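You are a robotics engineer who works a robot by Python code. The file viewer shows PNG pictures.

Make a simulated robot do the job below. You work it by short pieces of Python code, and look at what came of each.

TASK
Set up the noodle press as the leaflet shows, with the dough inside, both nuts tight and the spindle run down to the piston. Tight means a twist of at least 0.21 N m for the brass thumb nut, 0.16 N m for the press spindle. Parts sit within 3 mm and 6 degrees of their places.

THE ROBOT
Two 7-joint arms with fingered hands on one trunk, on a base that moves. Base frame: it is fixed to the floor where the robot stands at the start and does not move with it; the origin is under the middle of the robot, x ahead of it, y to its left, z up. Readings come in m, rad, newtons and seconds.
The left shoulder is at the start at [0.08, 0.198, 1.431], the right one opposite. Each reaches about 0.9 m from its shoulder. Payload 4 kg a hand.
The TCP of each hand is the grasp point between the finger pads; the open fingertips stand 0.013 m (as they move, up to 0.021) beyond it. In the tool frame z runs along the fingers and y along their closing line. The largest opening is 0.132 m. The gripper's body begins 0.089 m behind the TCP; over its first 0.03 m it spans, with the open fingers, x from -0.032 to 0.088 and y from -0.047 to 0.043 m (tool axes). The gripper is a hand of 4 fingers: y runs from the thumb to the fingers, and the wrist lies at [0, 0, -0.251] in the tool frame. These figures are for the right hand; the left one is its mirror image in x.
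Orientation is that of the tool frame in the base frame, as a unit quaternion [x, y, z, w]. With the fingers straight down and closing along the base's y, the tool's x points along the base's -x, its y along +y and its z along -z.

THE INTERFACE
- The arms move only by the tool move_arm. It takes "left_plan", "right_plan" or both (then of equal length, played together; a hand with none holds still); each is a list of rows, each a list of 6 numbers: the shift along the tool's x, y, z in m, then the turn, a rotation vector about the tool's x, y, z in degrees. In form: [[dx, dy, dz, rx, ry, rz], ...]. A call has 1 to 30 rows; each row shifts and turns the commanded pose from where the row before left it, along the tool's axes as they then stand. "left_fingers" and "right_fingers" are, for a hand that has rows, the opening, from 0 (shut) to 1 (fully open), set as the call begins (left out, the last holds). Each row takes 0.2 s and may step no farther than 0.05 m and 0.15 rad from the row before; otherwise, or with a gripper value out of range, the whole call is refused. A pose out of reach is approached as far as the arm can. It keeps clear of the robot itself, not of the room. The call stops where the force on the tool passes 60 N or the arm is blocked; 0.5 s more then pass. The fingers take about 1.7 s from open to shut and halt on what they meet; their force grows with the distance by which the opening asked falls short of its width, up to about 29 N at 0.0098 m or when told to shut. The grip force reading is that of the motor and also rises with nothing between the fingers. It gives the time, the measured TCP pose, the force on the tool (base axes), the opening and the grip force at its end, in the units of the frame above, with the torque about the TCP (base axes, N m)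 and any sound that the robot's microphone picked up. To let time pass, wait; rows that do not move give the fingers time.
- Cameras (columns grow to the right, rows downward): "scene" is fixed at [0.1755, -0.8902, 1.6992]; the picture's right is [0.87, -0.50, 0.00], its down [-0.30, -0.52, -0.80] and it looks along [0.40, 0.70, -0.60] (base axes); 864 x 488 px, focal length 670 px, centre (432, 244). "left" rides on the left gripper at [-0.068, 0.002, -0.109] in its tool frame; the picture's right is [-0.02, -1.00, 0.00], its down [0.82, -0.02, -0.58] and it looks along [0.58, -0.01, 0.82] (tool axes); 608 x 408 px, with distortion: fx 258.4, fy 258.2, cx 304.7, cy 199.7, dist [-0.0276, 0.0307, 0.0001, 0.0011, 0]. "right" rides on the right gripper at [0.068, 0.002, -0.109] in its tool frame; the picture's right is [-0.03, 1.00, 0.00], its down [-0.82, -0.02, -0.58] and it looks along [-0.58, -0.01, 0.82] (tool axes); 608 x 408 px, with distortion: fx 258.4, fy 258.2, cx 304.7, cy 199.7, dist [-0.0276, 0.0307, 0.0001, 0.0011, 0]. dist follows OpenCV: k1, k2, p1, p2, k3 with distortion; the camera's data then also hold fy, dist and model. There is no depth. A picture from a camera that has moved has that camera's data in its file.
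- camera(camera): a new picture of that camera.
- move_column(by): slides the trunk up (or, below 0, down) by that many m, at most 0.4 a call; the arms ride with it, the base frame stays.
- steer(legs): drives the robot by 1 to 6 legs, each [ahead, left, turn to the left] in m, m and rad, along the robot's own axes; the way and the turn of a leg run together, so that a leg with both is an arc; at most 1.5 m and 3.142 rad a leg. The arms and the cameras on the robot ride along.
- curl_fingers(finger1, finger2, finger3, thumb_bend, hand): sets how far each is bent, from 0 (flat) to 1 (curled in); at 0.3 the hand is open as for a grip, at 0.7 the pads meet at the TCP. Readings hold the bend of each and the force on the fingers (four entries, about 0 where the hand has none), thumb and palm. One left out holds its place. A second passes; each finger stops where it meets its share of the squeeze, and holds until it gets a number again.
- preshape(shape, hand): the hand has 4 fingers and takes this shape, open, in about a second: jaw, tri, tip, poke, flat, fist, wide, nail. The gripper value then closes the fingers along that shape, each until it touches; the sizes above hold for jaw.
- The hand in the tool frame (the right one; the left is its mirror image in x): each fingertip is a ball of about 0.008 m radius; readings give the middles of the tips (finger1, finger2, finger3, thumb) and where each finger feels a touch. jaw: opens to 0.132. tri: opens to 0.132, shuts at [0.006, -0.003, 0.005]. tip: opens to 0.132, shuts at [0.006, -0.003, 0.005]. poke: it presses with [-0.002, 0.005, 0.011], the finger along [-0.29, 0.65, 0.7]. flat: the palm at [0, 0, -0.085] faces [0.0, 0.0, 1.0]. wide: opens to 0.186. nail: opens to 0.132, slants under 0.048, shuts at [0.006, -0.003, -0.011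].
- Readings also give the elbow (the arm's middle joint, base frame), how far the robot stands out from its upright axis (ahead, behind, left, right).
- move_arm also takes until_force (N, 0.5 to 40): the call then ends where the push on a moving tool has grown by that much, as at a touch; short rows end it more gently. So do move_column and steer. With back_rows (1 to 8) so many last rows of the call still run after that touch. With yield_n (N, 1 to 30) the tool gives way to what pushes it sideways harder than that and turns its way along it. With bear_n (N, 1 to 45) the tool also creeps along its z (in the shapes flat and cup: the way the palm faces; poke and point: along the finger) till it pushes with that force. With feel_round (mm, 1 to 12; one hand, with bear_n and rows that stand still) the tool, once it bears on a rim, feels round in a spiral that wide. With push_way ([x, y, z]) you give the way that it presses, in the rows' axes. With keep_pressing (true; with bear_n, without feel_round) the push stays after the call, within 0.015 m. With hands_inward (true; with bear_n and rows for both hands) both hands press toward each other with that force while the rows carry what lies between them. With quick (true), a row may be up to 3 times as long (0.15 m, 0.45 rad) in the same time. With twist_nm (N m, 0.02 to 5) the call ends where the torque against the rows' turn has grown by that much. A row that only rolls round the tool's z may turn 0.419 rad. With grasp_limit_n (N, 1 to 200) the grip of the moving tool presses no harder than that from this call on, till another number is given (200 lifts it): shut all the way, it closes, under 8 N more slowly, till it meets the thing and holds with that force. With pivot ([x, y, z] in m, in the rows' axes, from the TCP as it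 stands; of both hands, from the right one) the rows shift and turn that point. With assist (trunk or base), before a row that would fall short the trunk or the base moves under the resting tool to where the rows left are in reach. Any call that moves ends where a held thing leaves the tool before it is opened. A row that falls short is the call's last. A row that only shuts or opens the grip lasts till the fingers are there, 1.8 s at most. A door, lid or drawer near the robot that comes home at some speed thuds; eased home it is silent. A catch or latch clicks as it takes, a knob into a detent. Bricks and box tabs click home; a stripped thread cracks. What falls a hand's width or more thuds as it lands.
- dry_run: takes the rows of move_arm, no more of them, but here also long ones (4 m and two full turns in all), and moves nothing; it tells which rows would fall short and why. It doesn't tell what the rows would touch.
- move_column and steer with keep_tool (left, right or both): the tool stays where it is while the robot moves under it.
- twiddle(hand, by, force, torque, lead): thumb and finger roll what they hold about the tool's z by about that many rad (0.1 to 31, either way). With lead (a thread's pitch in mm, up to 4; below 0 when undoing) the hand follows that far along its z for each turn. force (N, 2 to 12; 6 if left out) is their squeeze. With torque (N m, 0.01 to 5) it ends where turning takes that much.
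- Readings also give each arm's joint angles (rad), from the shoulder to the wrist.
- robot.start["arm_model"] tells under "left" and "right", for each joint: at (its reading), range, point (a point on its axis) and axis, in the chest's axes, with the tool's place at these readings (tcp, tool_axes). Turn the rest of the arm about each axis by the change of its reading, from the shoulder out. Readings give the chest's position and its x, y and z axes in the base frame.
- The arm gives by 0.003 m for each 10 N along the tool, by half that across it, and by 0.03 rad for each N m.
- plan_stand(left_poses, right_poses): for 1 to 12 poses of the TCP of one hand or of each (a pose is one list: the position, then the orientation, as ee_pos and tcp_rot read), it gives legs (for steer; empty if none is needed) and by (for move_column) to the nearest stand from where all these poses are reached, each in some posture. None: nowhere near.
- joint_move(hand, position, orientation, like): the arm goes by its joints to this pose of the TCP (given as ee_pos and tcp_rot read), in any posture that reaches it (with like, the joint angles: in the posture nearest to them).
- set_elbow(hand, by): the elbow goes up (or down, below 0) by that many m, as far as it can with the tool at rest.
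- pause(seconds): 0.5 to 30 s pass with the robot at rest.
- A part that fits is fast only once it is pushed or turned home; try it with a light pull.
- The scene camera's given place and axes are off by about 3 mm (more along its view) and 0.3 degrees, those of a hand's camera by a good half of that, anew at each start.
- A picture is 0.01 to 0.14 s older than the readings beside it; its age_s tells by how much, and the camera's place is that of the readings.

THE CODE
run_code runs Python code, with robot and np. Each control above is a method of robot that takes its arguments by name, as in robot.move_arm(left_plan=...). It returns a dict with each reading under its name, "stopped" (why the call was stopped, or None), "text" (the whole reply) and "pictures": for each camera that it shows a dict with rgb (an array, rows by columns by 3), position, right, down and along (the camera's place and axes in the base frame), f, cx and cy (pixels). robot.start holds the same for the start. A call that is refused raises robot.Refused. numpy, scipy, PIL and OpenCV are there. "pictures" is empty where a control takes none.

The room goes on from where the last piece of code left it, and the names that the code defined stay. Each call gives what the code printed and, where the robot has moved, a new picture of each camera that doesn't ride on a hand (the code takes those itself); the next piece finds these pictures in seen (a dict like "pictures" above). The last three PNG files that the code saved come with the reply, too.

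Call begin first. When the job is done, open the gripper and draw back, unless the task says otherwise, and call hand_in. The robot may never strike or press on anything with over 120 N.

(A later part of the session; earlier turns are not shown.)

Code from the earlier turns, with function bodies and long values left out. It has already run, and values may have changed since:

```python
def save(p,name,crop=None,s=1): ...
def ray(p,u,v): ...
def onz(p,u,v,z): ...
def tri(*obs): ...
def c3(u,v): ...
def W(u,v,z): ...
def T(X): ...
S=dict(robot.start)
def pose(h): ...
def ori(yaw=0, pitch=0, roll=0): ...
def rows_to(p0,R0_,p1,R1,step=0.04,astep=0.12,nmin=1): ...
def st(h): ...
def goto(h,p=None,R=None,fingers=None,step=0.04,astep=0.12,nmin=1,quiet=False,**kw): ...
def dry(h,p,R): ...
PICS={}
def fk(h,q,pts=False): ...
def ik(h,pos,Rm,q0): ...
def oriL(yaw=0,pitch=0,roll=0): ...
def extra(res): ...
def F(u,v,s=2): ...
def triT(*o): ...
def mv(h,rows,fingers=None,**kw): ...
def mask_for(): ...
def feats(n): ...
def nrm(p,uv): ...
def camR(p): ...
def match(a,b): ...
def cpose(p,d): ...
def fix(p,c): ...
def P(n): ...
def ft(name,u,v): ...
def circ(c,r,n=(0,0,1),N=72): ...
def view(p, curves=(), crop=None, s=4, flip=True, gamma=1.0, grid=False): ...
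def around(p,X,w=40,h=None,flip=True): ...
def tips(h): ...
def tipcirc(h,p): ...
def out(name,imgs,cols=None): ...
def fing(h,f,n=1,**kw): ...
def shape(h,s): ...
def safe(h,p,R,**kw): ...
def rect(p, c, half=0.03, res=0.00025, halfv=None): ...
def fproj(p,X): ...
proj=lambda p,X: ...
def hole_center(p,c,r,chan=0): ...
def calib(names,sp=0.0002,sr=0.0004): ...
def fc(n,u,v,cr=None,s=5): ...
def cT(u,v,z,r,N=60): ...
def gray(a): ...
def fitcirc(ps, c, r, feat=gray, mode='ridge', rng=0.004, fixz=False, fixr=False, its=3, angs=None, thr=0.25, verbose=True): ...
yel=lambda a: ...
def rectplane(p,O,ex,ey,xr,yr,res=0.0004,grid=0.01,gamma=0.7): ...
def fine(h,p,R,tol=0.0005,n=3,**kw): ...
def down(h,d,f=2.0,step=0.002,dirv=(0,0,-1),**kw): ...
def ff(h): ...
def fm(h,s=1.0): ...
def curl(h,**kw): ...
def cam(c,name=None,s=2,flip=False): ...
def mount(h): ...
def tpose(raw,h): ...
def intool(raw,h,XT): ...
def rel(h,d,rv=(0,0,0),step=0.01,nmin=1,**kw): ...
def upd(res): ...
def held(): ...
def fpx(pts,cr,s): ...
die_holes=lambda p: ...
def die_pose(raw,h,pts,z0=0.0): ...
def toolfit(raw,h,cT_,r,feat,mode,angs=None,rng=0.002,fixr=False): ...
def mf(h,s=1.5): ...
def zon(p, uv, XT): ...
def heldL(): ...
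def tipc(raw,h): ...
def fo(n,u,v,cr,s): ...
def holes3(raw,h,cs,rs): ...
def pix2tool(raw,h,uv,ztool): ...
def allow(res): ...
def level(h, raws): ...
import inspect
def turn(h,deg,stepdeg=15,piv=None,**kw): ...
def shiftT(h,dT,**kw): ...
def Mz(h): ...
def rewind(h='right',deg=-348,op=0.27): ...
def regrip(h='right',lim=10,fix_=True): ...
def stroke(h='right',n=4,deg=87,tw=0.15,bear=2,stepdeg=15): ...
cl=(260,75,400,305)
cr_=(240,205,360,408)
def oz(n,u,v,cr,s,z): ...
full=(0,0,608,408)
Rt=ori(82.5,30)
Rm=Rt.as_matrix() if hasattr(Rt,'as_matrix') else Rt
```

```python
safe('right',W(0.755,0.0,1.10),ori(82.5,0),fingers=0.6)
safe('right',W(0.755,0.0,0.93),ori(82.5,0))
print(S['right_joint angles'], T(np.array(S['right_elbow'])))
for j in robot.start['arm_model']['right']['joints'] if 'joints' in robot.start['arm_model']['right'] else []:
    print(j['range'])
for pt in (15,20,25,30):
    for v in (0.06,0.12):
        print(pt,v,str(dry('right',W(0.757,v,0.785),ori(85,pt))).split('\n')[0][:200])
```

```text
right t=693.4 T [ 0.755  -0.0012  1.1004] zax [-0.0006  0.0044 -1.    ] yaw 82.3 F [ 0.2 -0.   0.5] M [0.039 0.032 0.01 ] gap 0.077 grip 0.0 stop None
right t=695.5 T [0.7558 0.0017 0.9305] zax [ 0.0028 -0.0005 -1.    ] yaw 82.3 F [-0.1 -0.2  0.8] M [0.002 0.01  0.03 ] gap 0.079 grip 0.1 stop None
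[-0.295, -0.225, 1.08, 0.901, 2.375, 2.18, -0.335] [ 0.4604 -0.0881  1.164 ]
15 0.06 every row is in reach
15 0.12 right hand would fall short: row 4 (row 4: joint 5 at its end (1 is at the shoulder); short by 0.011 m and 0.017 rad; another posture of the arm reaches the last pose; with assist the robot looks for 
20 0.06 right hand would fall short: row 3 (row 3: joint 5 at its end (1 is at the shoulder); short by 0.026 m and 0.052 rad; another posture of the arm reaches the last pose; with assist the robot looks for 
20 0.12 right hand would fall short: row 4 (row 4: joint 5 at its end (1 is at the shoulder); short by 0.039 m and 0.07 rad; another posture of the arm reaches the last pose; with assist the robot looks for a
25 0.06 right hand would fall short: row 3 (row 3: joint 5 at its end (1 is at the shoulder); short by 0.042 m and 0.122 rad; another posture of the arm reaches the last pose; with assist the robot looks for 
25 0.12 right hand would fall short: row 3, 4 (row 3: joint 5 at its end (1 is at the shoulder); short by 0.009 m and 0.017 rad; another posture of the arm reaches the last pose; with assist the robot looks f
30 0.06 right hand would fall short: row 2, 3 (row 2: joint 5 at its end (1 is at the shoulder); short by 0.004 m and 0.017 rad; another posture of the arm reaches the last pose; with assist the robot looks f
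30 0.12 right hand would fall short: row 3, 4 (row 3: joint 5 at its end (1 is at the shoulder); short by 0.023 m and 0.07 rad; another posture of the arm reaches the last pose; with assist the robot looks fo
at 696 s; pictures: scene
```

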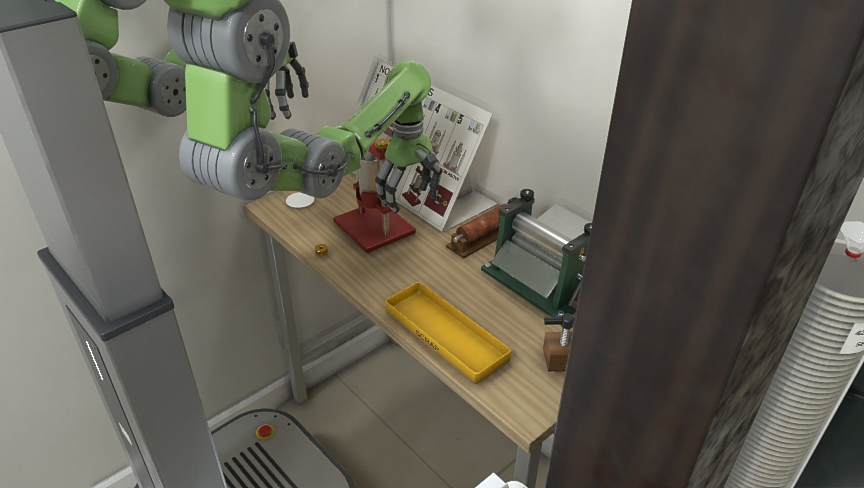

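```python
am=robot.start['arm_model']['right']
print(am.keys() if hasattr(am,'keys') else type(am))
try:
    for j in am['joints']: print(j['range'])
except Exception as e:
    print(str(am)[:1200])
r=upd(robot.set_elbow(hand='right',by=0.06))
print(S['right_joint angles'], T(np.array(S['right_elbow'])))
for pt in (20,30):
    for v in (0.06,0.12):
        print(pt,v,str(dry('right',W(0.757,v,0.785),ori(85,pt))).split('\n')[0][:200])
```

```text
dict_keys(['at', 'range', 'point', 'axis', 'slides', 'tcp', 'tool_axes'])
{'at': [-0.45553, -0.5777, 1.32348, 1.27426, 1.97467, 2.72027, 0.8594], 'range': [[-1.8675, 1.8675], [-1.15192, 2.16421], [-0.45379, 1.65806], [0.03491, 2.56563], [-2.86234, 2.86234], [-2.86234, 2.86234], [-3.00197, 3.00197]], 'point': [[0.0782, -0.1981, 0.1002], [0.0783, -0.198, 0.0002], [-0.0039, -0.2383, -0.1406], [0.1223, -0.1765, -0.2394], [0.2154, -0.131, -0.2293], [0.3831, -0.0488, -0.139], [0.3832, -0.0488, -0.209]], 'axis': [[0.0012, 0.0004, -1.0], [0.4399, -0.898, 0.0002], [0.4399, -0.898, 0.0002], [0.4399, -0.898, 0.0002], [0.8085, 0.3961, 0.4353], [0.5659, 0.6561, -0.4992], [0.0012, 0.0004, -1.0]], 'slides': [False, False, False, False, False, False, False], 'tcp': [0.3834, -0.0487, -0.3904], 'tool_axes': [[-1.0, 0.0, -0.0012], [0.0, 1.0, 0.0004], [0.0012, 0.0004, -1.0]]}
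[-0.295, -0.291, 1.347, 0.51, 2.529, 1.901, -0.182] [ 0.4614 -0.0872  1.2202]
20 0.06 right hand would fall short: row 3 (row 3: joint 5 at its end (1 is at the shoulder); short by 0.036 m and 0.07 rad; another posture of the arm reaches the last pose; with assist the robot looks for a
20 0.12 right hand would fall short: row 4 (row 4: joint 5 at its end (1 is at the shoulder); short by 0.046 m and 0.087 rad; another posture of the arm reaches the last pose; with assist the robot looks for 
30 0.06 right hand would fall short: row 2, 3 (row 2: joint 5 at its end (1 is at the shoulder); short by 0.013 m and 0.052 rad; another posture of the arm reaches the last pose; with assist the robot looks f
30 0.12 right hand would fall short: row 3, 4 (row 3: joint 5 at its end (1 is at the shoulder); short by 0.033 m and 0.087 rad; another posture of the arm reaches the last pose; with assist the robot looks f
at 697 s; pictures: scene
```

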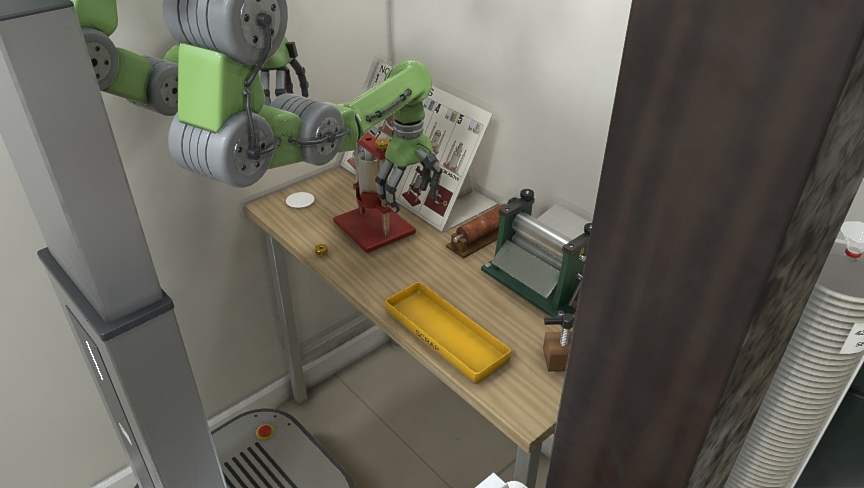

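```python
r=upd(robot.set_elbow(hand='right',by=-0.10))
print(S['right_joint angles'], T(np.array(S['right_elbow'])))
st('right')
for pt in (20,25,30):
    for v in (0.06,0.12):
        print(pt,v,str(dry('right',W(0.757,v,0.785),ori(85,pt))).split('\n')[0][:200])
print(S['trunk travel left (down, up)'])
```

```text
[-0.295, -0.271, 1.234, 0.74, 2.421, 2.101, -0.29] [ 0.4603 -0.0888  1.1812]
right t=698.4 T [0.7562 0.0009 0.9345] zax [ 0.0011 -0.0017 -1.    ] yaw 82.3 F [ 0.1 -0.   0. ] M [-0.022 -0.005  0.01 ] gap 0.079 grip 0.0 stop None
20 0.06 right hand would fall short: row 3 (row 3: joint 5 at its end (1 is at the shoulder); short by 0.031 m and 0.07 rad; another posture of the arm reaches the last pose; with assist the robot looks for a
20 0.12 right hand would fall short: row 4 (row 4: joint 5 at its end (1 is at the shoulder); short by 0.042 m and 0.07 rad; another posture of the arm reaches the last pose; with assist the robot looks for a
25 0.06 right hand would fall short: row 3 (row 3: joint 5 at its end (1 is at the shoulder); short by 0.045 m and 0.122 rad; another posture of the arm reaches the last pose; with assist the robot looks for 
25 0.12 right hand would fall short: row 3, 4 (row 3: joint 5 at its end (1 is at the shoulder); short by 0.009 m and 0.017 rad; another posture of the arm reaches the last pose; with assist the robot looks f
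30 0.06 right hand would fall short: row 2, 3 (row 2: joint 5 at its end (1 is at the shoulder); short by 0.006 m and 0.017 rad; another posture of the arm reaches the last pose; with assist the robot looks f
30 0.12 right hand would fall short: row 3, 4 (row 3: joint 5 at its end (1 is at the shoulder); short by 0.029 m and 0.07 rad; another posture of the arm reaches the last pose; with assist the robot looks fo
[-0.842, -0.003]
at 698 s; pictures: scene
```

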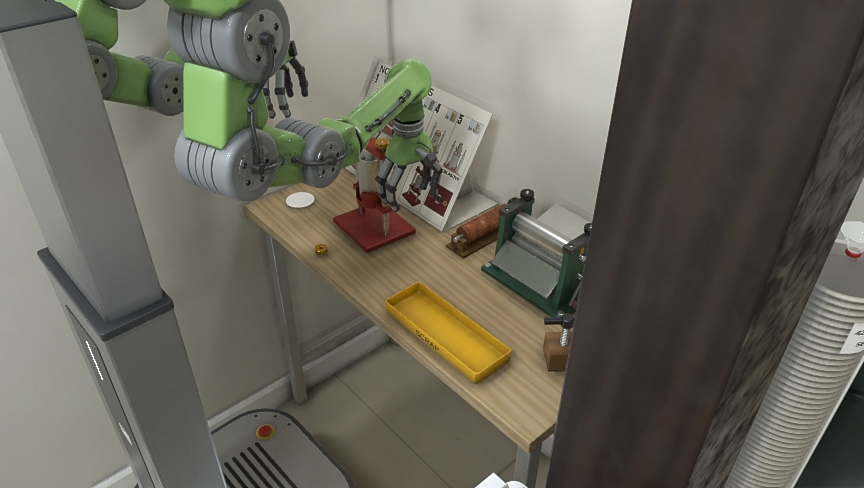

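```python
safe('right',W(0.7495,-0.025,0.93),ori(-7.5,0),fingers=1.0)
safe('right',W(0.7495,-0.025,0.80),ori(-7.5,0))
ff('right')
PICS['r_g']=cam('right','rg',flip=True); PICS['l_g']=cam('left','lg',flip=True)
```

```text
right t=701.6 T [ 0.749  -0.0253  0.9255] zax [ 0.0016 -0.0023 -1.    ] yaw -7.5 F [-0.1  0.5 -0.2] M [ 0.029 -0.007  0.02 ] gap 0.1313 grip 0.1 stop None
right t=702.8 T [ 0.7491 -0.0238  0.7997] zax [-0.0047 -0.0032 -1.    ] yaw -7.3 F [-0.1 -0.5  0.6] M [-0.039 -0.032  0.02 ] gap 0.1313 grip 0.0 stop None
right tips [[0.0183, 0.0737, 0.0057], [-0.0174, 0.0735, 0.0054], [-0.0182, -0.0739, 0.0046], [0.0193, -0.0745, 0.0048]] ff [0.1, 0.0, 0.0, 0.0, 0.0, 0.0] bend [0.3, 0.3, 0.3, 0.31]
at 703 s; pictures: scene, rg.png, lg.png
```

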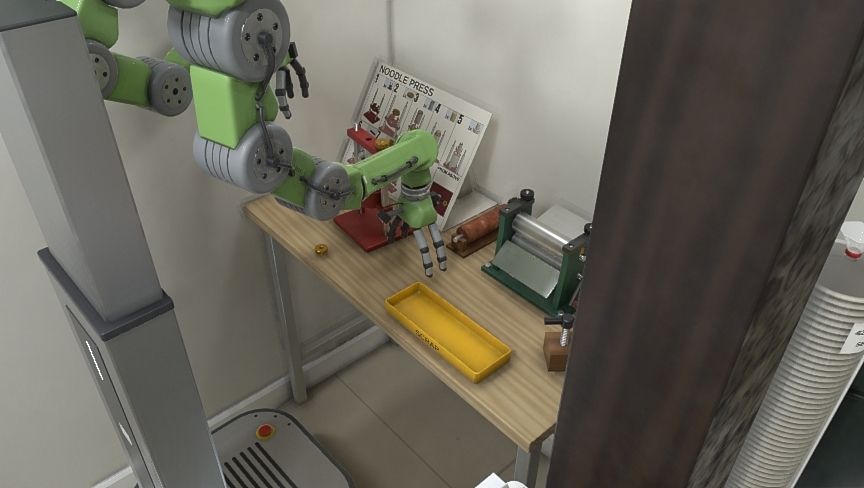

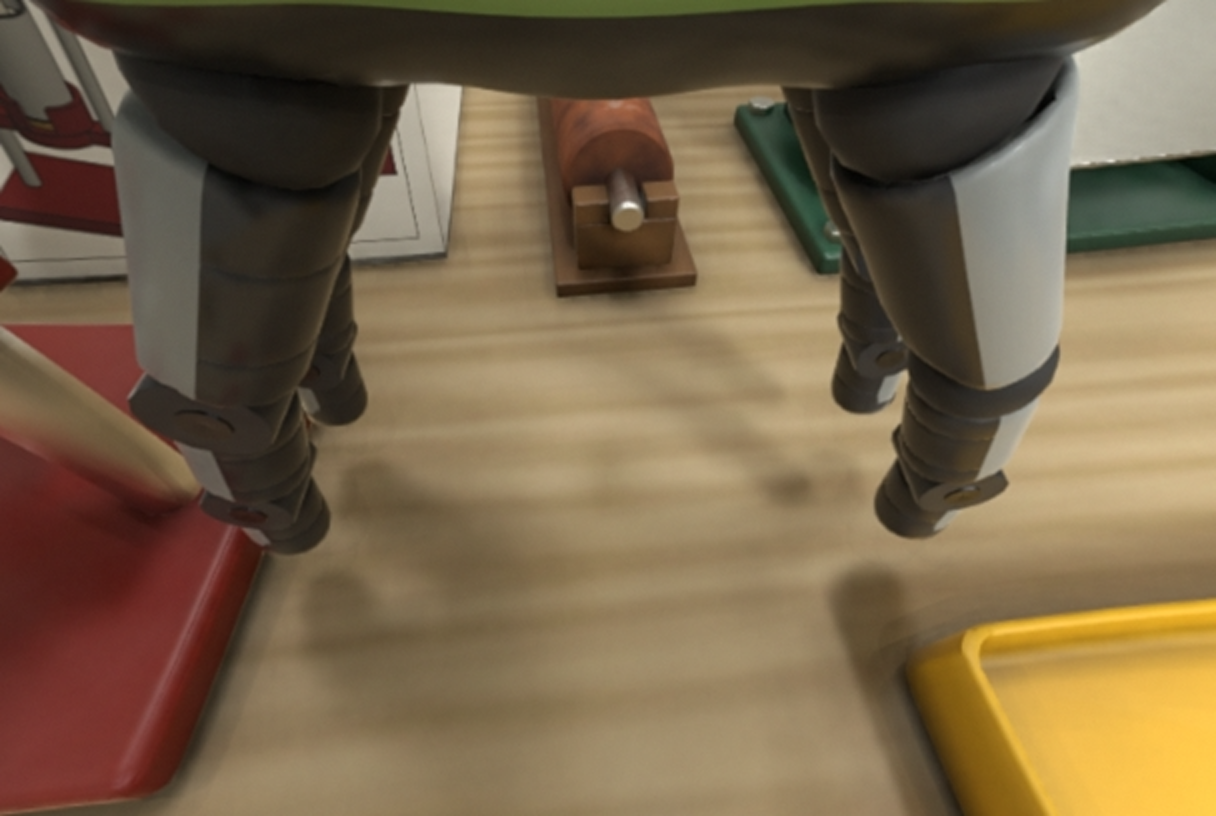

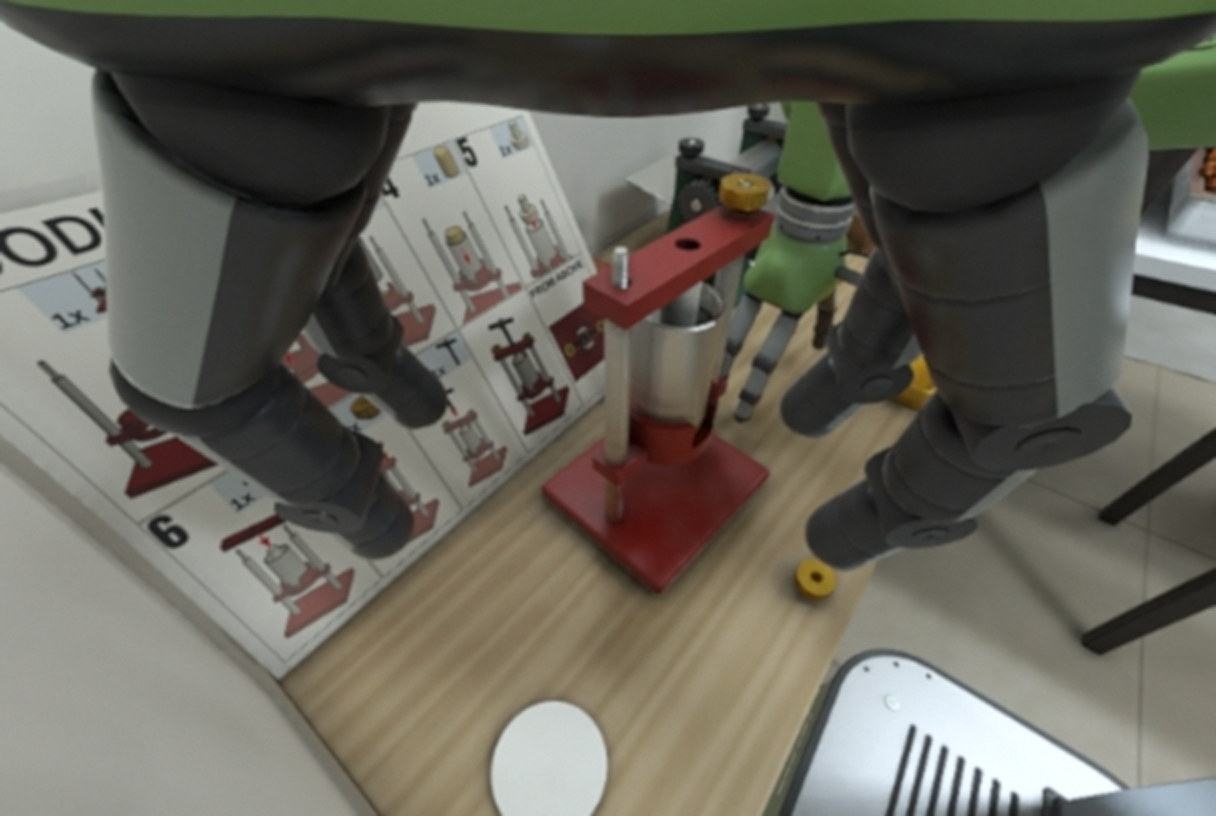

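```python
down('right',0.03,2.0,0.002)
st('right')
rel('right',(0,0,-0.003),step=0.003); mf('right',0.6)
n=np.array([np.sin(np.radians(7.5)),np.cos(np.radians(7.5)),0])
r=mv('right',[[0,0.002,0,0,0,0]]*14,None,until_force=3)
st('right'); ff('right'); mf('right',0.6)
```

```text
>> ["stopped in row 15 (right hand): the force on the tool changed by as much as was asked; the commanded pose now lies on the row's line, as far along as the tool got"]
right t=706.5 T [ 0.749  -0.0249  0.772 ] zax [-0.0004 -0.002  -1.    ] yaw -7.2 F [-0.5 -0.1  2.1] M [0.053 0.008 0.01 ] gap 0.1313 grip 0.1 stop stopped in row 15 (right hand): the force on the tool changed by as much as was asked; the commanded pose now lies on the row's line, as far along as the tool got
right t=706.5 T [ 0.749  -0.0249  0.772 ] zax [-0.0004 -0.002  -1.    ] yaw -7.2 F [-0.5 -0.1  2.1] M [0.053 0.008 0.01 ] gap 0.1313 grip 0.1 stop stopped in row 15 (right hand): the force on the tool changed by as much as was asked; the commanded pose now lies on the row's line, as far along as the tool got
right t=707.2 T [ 0.75   -0.0235  0.7753] zax [-0.0007 -0.0039 -1.    ] yaw -7.2 F [-0.1  0.1  0.5] M [-0.027  0.017 -0.02 ] gap 0.1313 grip 0.3 stop None
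mean F(T) [-0.29  0.02 -0.46] M [ 0.029 -0.007  0.   ]
  >> ["stopped in row 12 (right hand): the force on the tool changed by as much as was asked; the commanded pose now lies on the row's line, as far along as the tool got"]
right t=710.7 T [ 0.7516 -0.007   0.7776] zax [-0.0007 -0.0039 -1.    ] yaw -7.2 F [-0.  -2.6 -0.5] M [-0.022  0.036 -0.01 ] gap 0.131 grip 0.1 stop stopped in row 12 (right hand): the force on the tool changed by as much as was asked; the commanded pose now lies on the row's line, as far along as the tool got
right tips [[0.0179, 0.073, 0.0062], [-0.0174, 0.0737, 0.0063], [-0.0182, -0.0739, 0.0046], [0.0193, -0.0745, 0.0048]] ff [1.2, 1.3, 0.0, 0.0, 0.0, 0.0] bend [0.31, 0.31, 0.3, 0.31]
mean F(T) [-0.15 -3.71 -0.46] M [-0.027  0.017 -0.03 ]
at 711 s; pictures: scene
```

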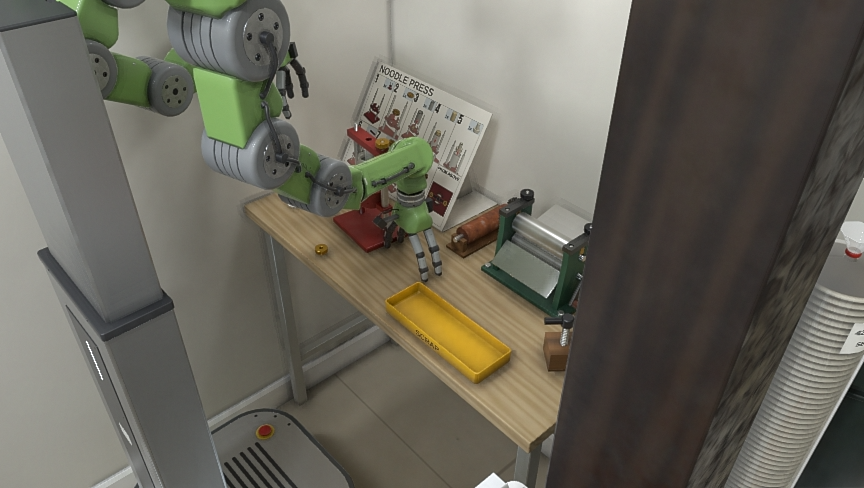

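```python
def pushrows(n,step,dyaw,head0):
    rows=[];hd=head0
    for i in range(n):
        a=np.radians(hd+1.5)
        rows.append([step*np.sin(a),step*np.cos(a),0,0,0,-dyaw/n]); hd-=dyaw/n
    return rows,hd
rows,hd=pushrows(14,0.0015,3.0,7.2)
r=mv('right',rows,None,until_force=22,pivot=[0,0.082,0.005])
st('right'); ff('right'); mf('right',0.6)
PICS['l_g']=cam('left')
def press_overlay(cu,cv,hdg,zt=1.0195):
    a=np.radians(hdg); e=np.array([np.sin(a),np.cos(a)]); f=np.array([np.cos(a),-np.sin(a)]); c=np.array([cu,cv])
    cs=[c+sx*0.0675*f+sy*0.078*e for sx,sy in [(1,1),(-1,1),(-1,-1),(1,-1),(1,1)]]
    plate=np.array([W(x,y,0.7715) for x,y in cs])
    s1=c+0.0557*e; s2=c-0.0557*e
    return [plate,cT(s1[0],s1[1],zt,0.004),cT(s2[0],s2[1],zt,0.004)]
out('v',[view(P('l_g'),press_overlay(0.7635,0.194,1.6),(220,60,420,330),4)])
```

```text
>> ["stopped in row 12 (right hand): the force on the tool changed by as much as was asked; the commanded pose now lies on the row's line, as far along as the tool got"]
right t=714.2 T [ 0.7537 -0.008   0.7757] zax [ 0.0052 -0.005  -1.    ] yaw -5.9 F [ -0.7 -22.1   0.2] M [-0.186 -0.048 -0.33 ] gap 0.1305 grip 0.1 stop stopped in row 12 (right hand): the force on the tool changed by as much as was asked; the commanded pose now lies on the row's line, as far along as the tool got
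right tips [[0.0178, 0.0738, 0.0054], [-0.0179, 0.072, 0.0087], [-0.0182, -0.0739, 0.0046], [0.0193, -0.0745, 0.0048]] ff [8.9, 13.3, 0.1, 0.0, 0.0, 0.0] bend [0.3, 0.3, 0.3, 0.31]
mean F(T) [  0.02 -22.71   1.07] M [ 0.045  0.102 -0.21 ]
at 715 s; pictures: scene, v.png
```

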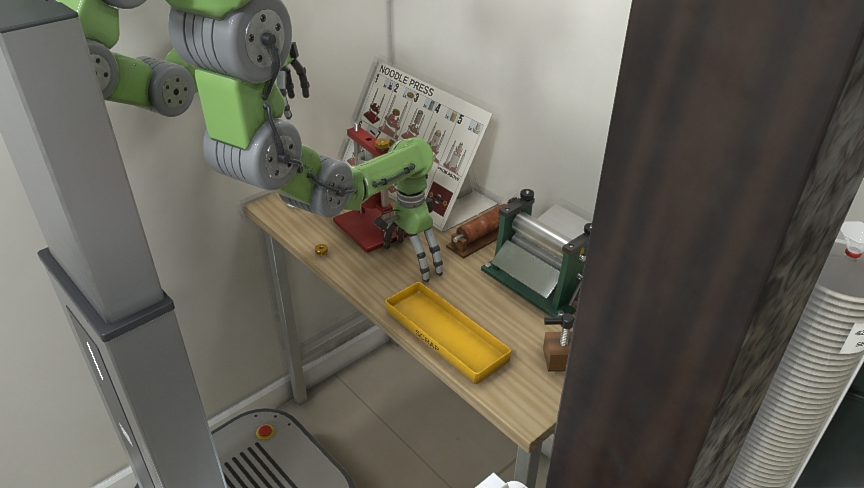

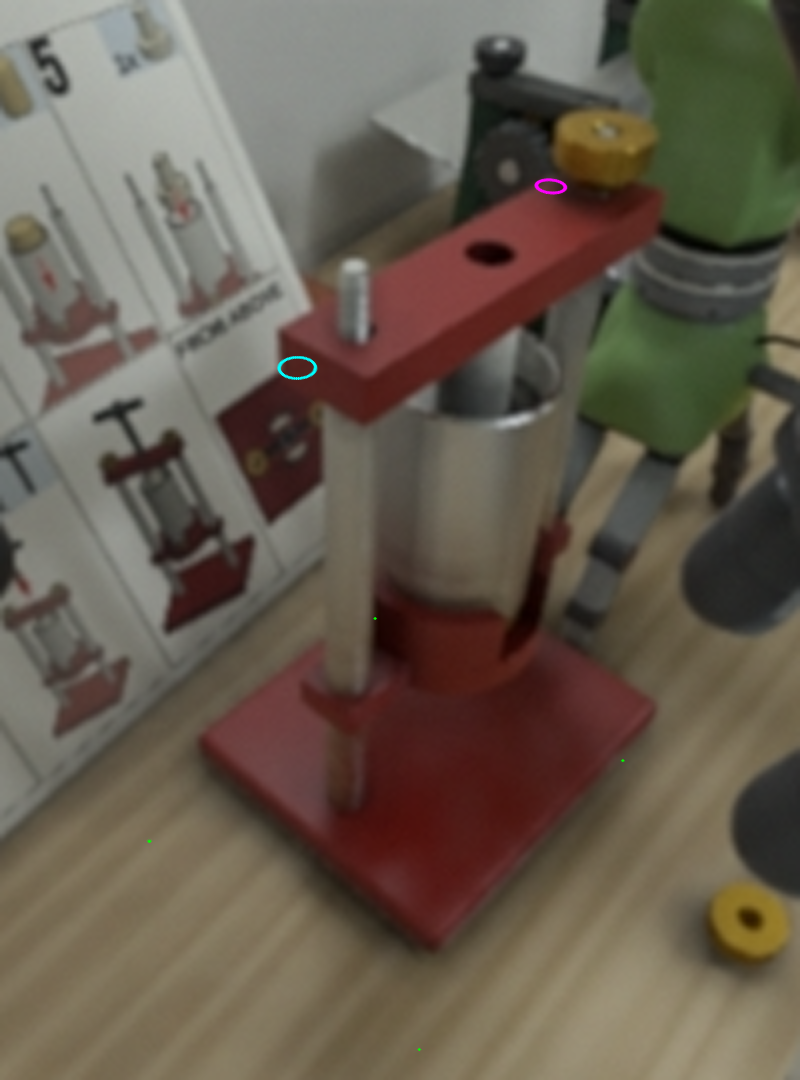

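```python
print(S['robot x, y, heading'], S['chest position'])
rows,hd=pushrows(14,0.0015,2.0,5.9)
r=mv('right',rows,None,until_force=12,pivot=[0,0.082,0.005])
st('right'); ff('right'); mf('right',0.6)
print(S['robot x, y, heading'], S['chest position'])
PICS['l_g']=cam('left')
out('v',[view(P('l_g'),press_overlay(0.7635,0.194,1.6),(220,60,420,330),4)])
```

```text
[0.2439, 0.1367, 0.235] [0.2499, 0.1351, 1.4103]
  >> ["stopped in row 9 (right hand): the force on the tool changed by as much as was asked; the commanded pose now lies on the row's line, as far along as the tool got"]
right t=717.0 T [ 0.7529 -0.0097  0.7739] zax [-0.0013 -0.0079 -1.    ] yaw -4.9 F [ -0.5 -29.5  -0.5] M [-0.098  0.147 -0.28 ] gap 0.1303 grip 0.1 stop stopped in row 9 (right hand): the force on the tool changed by as much as was asked; the commanded pose now lies on the row's line, as far along as the tool got
right tips [[0.0178, 0.0771, 0.0033], [-0.0178, 0.0749, 0.0051], [-0.0182, -0.0739, 0.0046], [0.0193, -0.0745, 0.0048]] ff [14.8, 14.2, 0.1, 0.0, 0.1, 0.0] bend [0.28, 0.29, 0.3, 0.31]
mean F(T) [  0.68 -28.36  -0.64] M [-0.279 -0.005 -0.5  ]
[0.2439, 0.1367, 0.235] [0.249, 0.1335, 1.4108]
at 718 s; pictures: scene, v.png
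```

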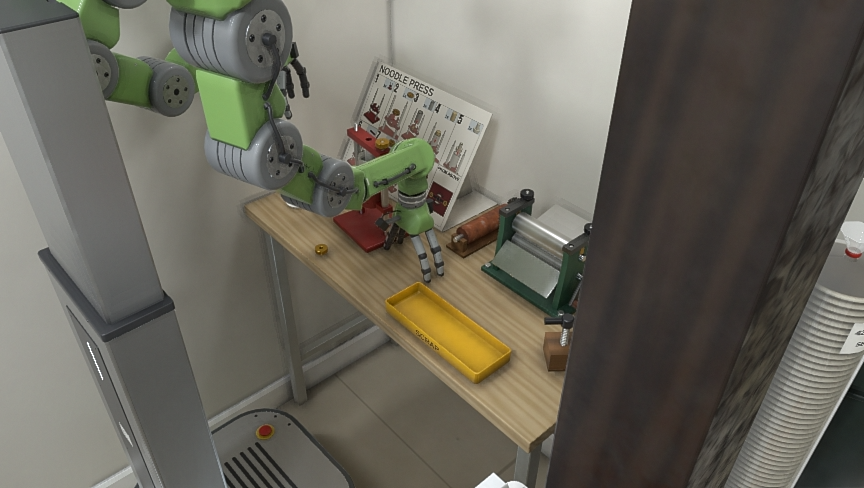

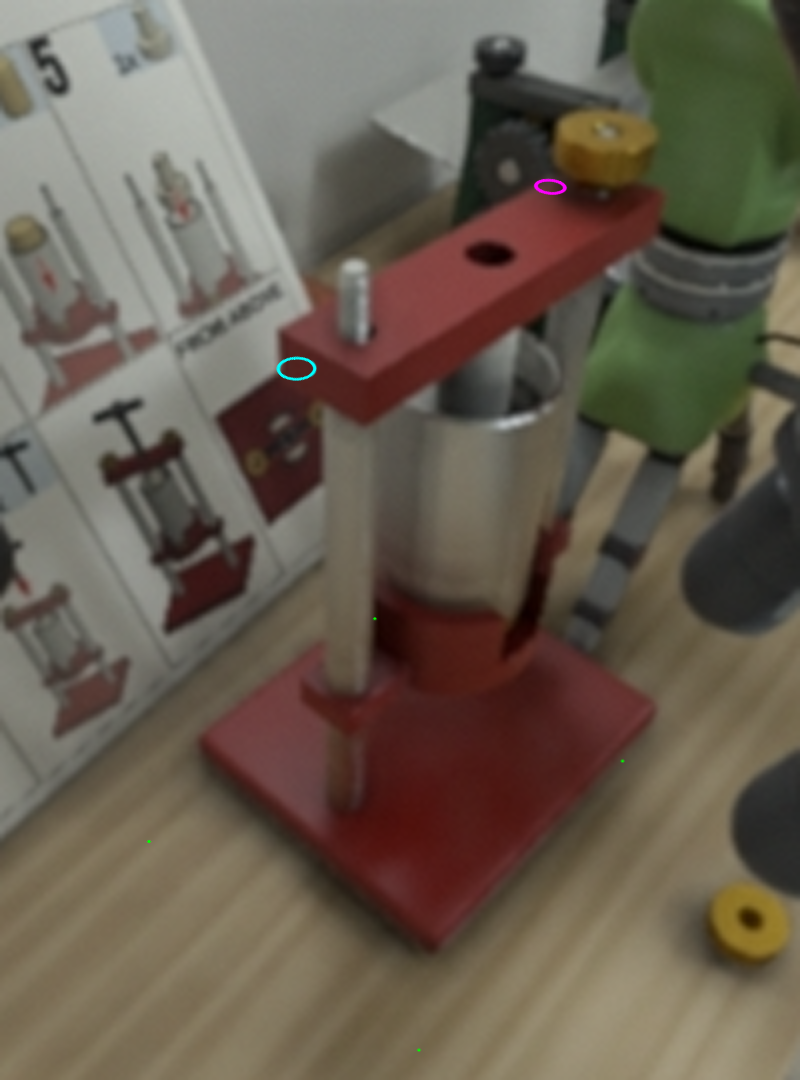

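```python
rows,hd=pushrows(20,0.0015,1.5,4.9)
r=mv('right',rows,None,until_force=15,pivot=[0,0.082,0.005])
st('right'); ff('right'); mf('right',0.6)
print(S['robot x, y, heading'], S['chest position'])
PICS['l_g']=cam('left')
out('v',[view(P('l_g'),press_overlay(0.7635,0.194,1.6),(220,60,420,330),4)])
```

```text
>> ["stopped in row 9 (right hand): the force on the tool changed by as much as was asked; the commanded pose now lies on the row's line, as far along as the tool got"]
right t=719.8 T [ 0.7522 -0.0096  0.7748] zax [ 0.0043 -0.0108 -0.9999] yaw -4.8 F [  0.2 -24.9  -0.2] M [-0.247 -0.085 -0.35 ] gap 0.1311 grip 0.0 stop stopped in row 9 (right hand): the force on the tool changed by as much as was asked; the commanded pose now lies on the row's line, as far along as the tool got
right tips [[0.0181, 0.0767, 0.0038], [-0.0172, 0.0739, 0.0068], [-0.0182, -0.0739, 0.0046], [0.0193, -0.0745, 0.0048]] ff [9.9, 17.0, 0.1, 0.0, 0.0, 0.0] bend [0.28, 0.29, 0.3, 0.31]
mean F(T) [  0.72 -22.59  -1.14] M [-0.111 -0.076 -0.37 ]
[0.2439, 0.1368, 0.237] [0.2485, 0.1361, 1.4107]
at 720 s; pictures: scene, v.png
```

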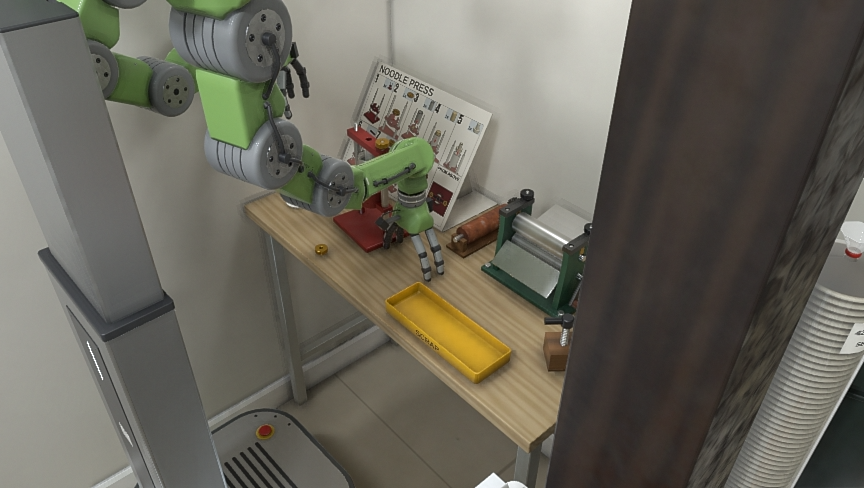

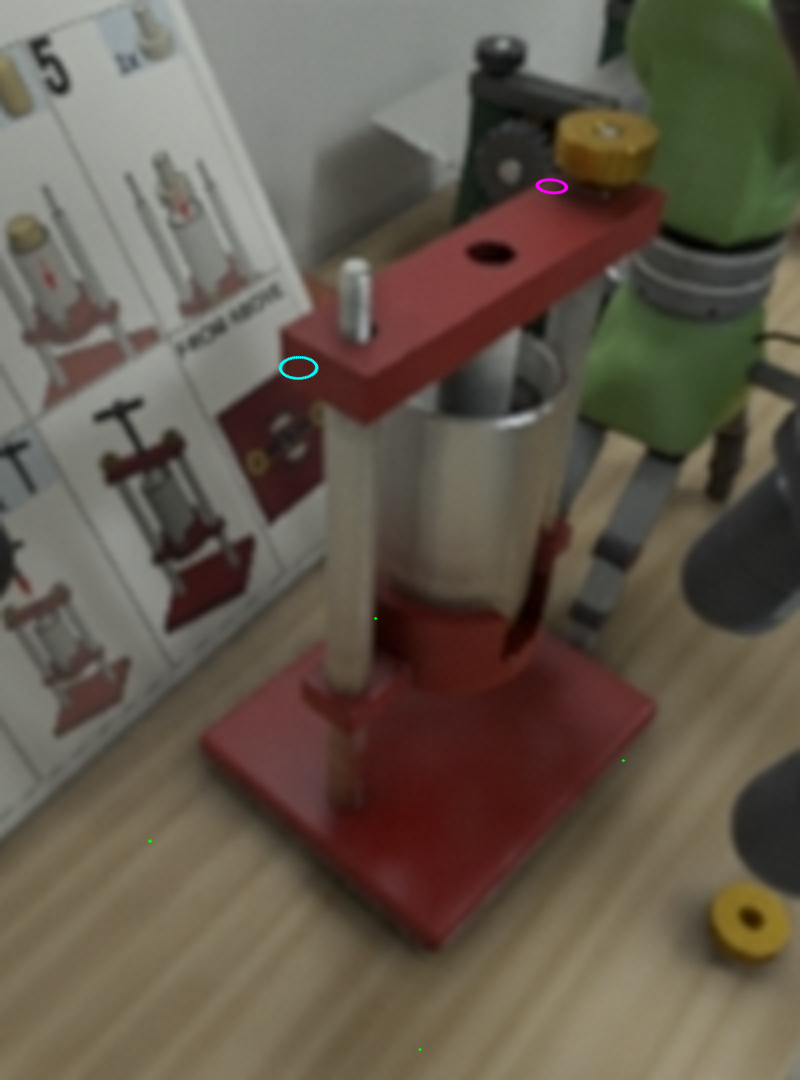

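```python
rows,hd=pushrows(28,0.0015,1.5,4.8)
r=mv('right',rows,None,until_force=29,pivot=[0,0.082,0.005])
st('right'); ff('right'); mf('right',0.6)
print(extra(r))
PICS['l_g']=cam('left')
out('v',[view(P('l_g'),press_overlay(0.7635,0.194,1.6),(220,60,420,330),4)])
```

```text
right t=726.5 T [0.752  0.0313 0.7729] zax [-0.0057  0.0028 -1.    ] yaw -1.9 F [ -4.1 -32.2   2.9] M [0.207 0.177 0.18 ] gap 0.13 grip 0.1 stop None
right tips [[0.018, 0.0753, 0.0049], [-0.0177, 0.0694, 0.0062], [-0.0182, -0.0739, 0.0046], [0.0193, -0.0745, 0.0048]] ff [19.8, 11.7, 0.0, 0.1, 0.0, 0.1] bend [0.29, 0.33, 0.3, 0.3]
mean F(T) [ -3.53 -30.86   4.09] M [ 0.03  -0.131  0.   ]
["right joints allow a turn about the tool's z of: [1.396, -4.538]", 'stops so far: 1']
at 727 s; pictures: scene, v.png
```

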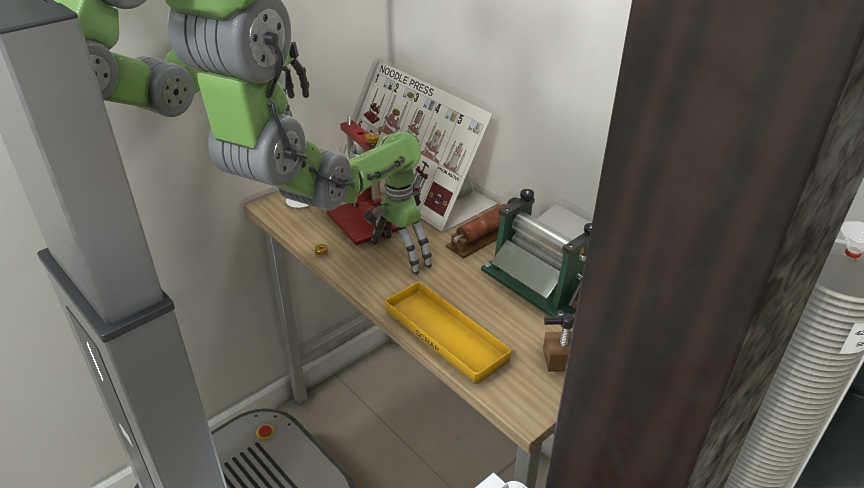

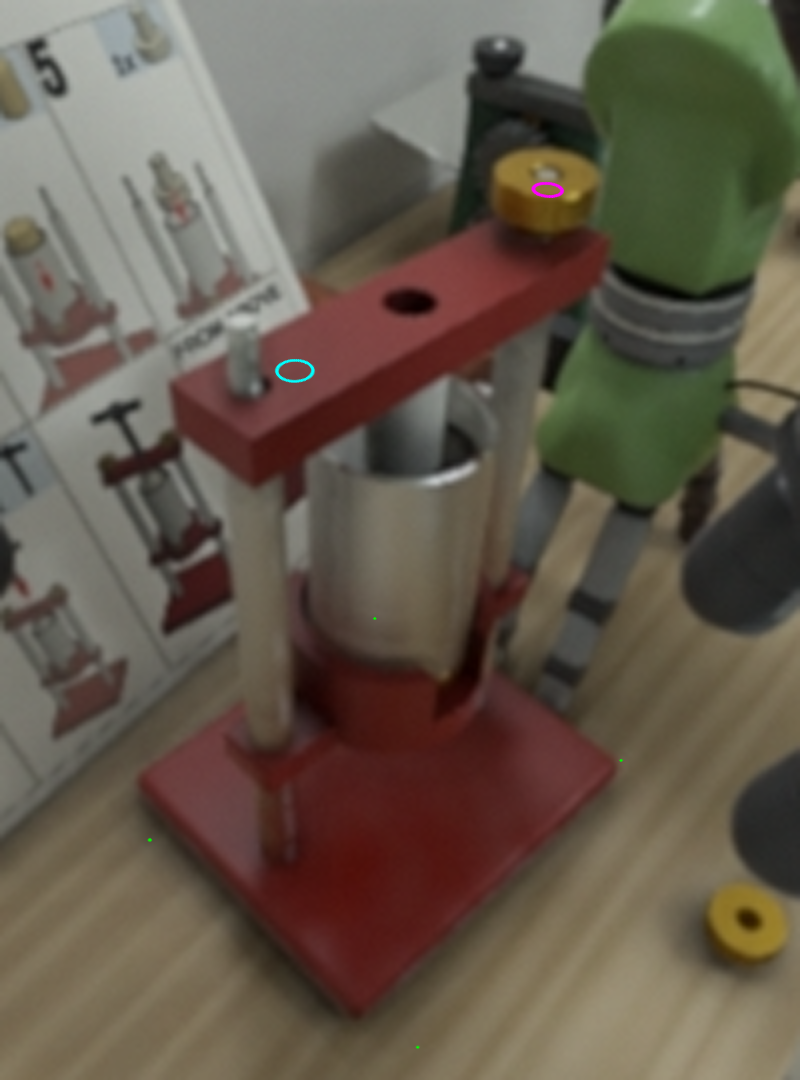

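```python
mv('right',[[0,-0.004,0,0,0,0]]*3+[[0,-0.006,-0.003,0,0,0]]*4,None)
st('right')
safe('right',W(0.752,-0.01,0.90),ori(-2,0),fingers=0.7)
safe('right',W(0.752,0.0,1.11),ori(-2,0))
turn('right',101,20)
safe('right',W(0.765,0.15,1.11),ori(-103,0))
PICS['r_h']=cam('right'); PICS['l_h']=cam('left')
cl=(230,75,400,330); cr_=(240,205,370,408)
out('v',[view(P('l_h'),[],cl,4),view(P('r_h'),[],cr_,5)],2)
```

```text
right t=729.2 T [0.7519 0.0073 0.7881] zax [ 0.0025  0.0037 -1.    ] yaw -2.3 F [ 0.6 -0.6 -0.2] M [0.   0.   0.01] gap 0.1319 grip 0.1 stop None
right t=730.2 T [ 0.7515 -0.0108  0.8984] zax [ 0.0017 -0.0022 -1.    ] yaw -1.7 F [ 0.3 -0.8 -0.4] M [-0.032 -0.003 -0.03 ] gap 0.0998 grip 0.2 stop None
right t=732.1 T [ 0.7535 -0.      1.113 ] zax [-0.0042 -0.0014 -1.    ] yaw -2.3 F [0.8 0.  1.7] M [-0.029  0.007  0.01 ] gap 0.0901 grip 0.1 stop None
right t=735.3 T [0.7647 0.1507 1.1104] zax [ 0.0061  0.0015 -1.    ] yaw -102.5 F [-0.1  0.8 -0.6] M [0.017 0.027 0.   ] gap 0.0901 grip 0.0 stop None
at 735 s; pictures: scene, v.png
```

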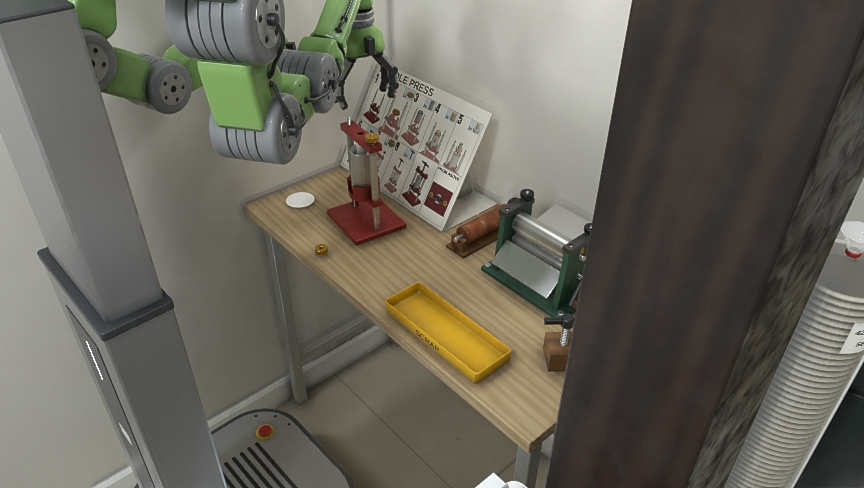

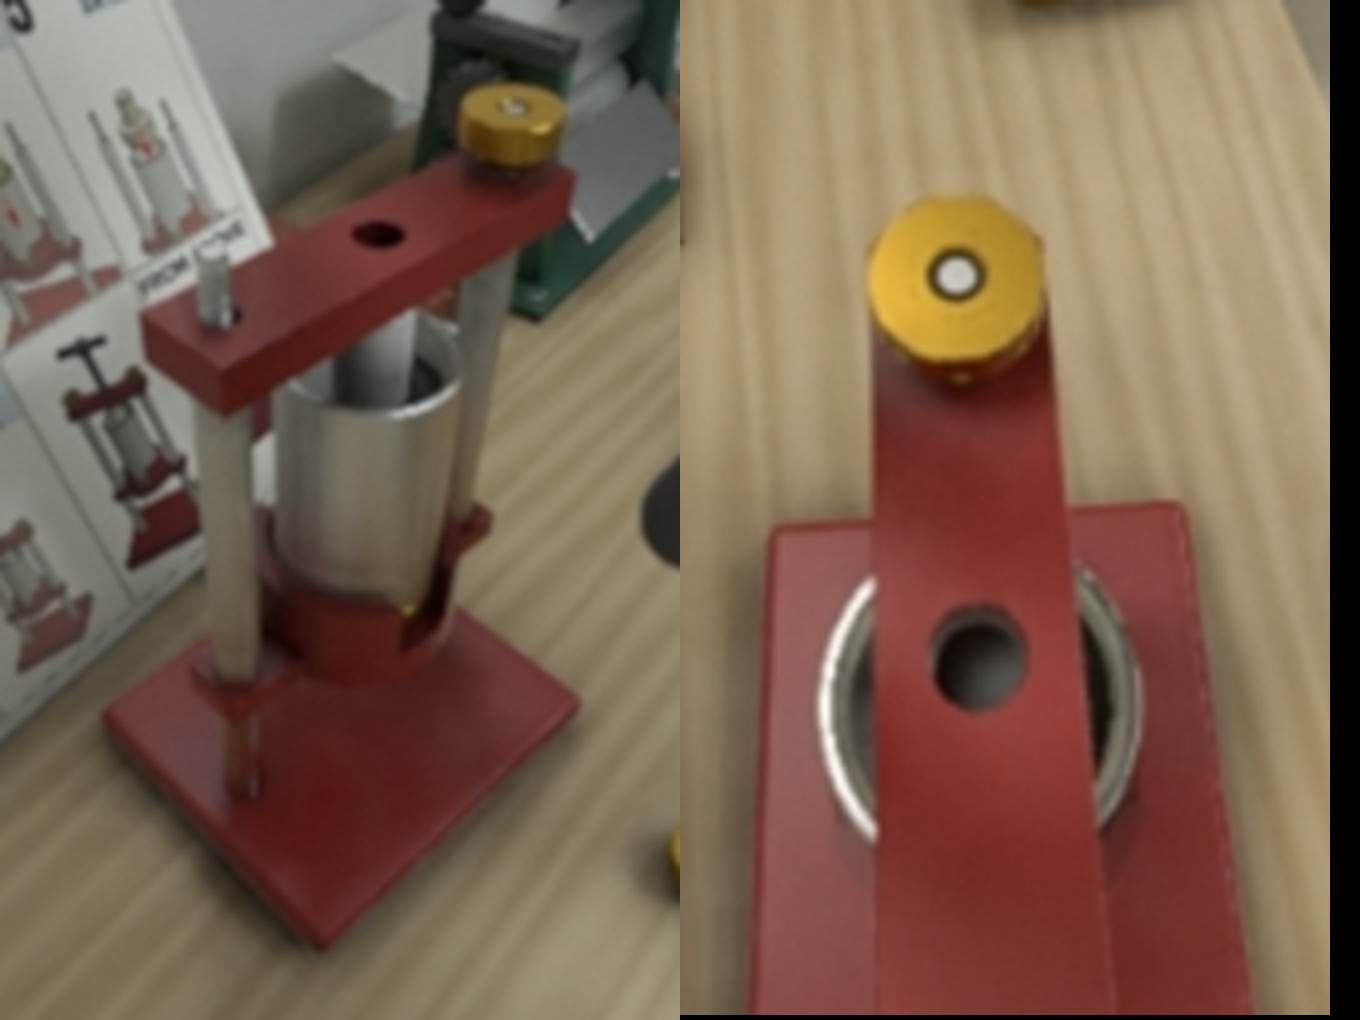

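```python
a=triT(fo('l_h',512,104,cl,4),fo('r_h',957-680,274,cr_,5)); print('studR',a)
b=triT(fo('l_h',378,234,cl,4),fo('r_h',978-680,658,cr_,5)); print('hole',b)
print('studL',oz('l_h',213,255,cl,4,1.0198))
for (u,v) in [(104,714),(322,936),(580,700)]: print('corner',oz('l_h',u,v,cl,4,0.7715))
for (u,v) in [(770-680,527),(1184-680,502)]: print('corner',oz('r_h',u,v,cr_,5,0.7715))
sr=a[0]; hc=b[0]
curv=[cT(sr[0],sr[1],1.0185,0.0145),cT(sr[0],sr[1],1.0085,0.0145),cT(hc[0],hc[1],1.0017,0.0072),cT(hc[0],hc[1],0.961,0.0295),cT(hc[0],hc[1],0.868,0.0295)]
out('v',[view(P('l_h'),curv,(230,60,400,330),5),view(P('r_h'),curv,cr_,6)],2)
out('w',[view(P('l_h'),[],(330,85,385,140),14)])
```

```text
studR (array([0.7667, 0.1328, 1.0206]), array([0.2, 0.2]))
hole (array([0.776 , 0.1868, 1.0013]), array([0.5, 0.5]))
studL [0.7848 0.2441 1.0198]
corner [0.8571 0.2499 0.7715]
corner [0.726  0.2725 0.7715]
corner [0.6954 0.1207 0.7715]
corner [0.8297 0.0967 0.7715]
corner [0.6932 0.1226 0.7715]
at 735 s; pictures: v.png, w.png
```

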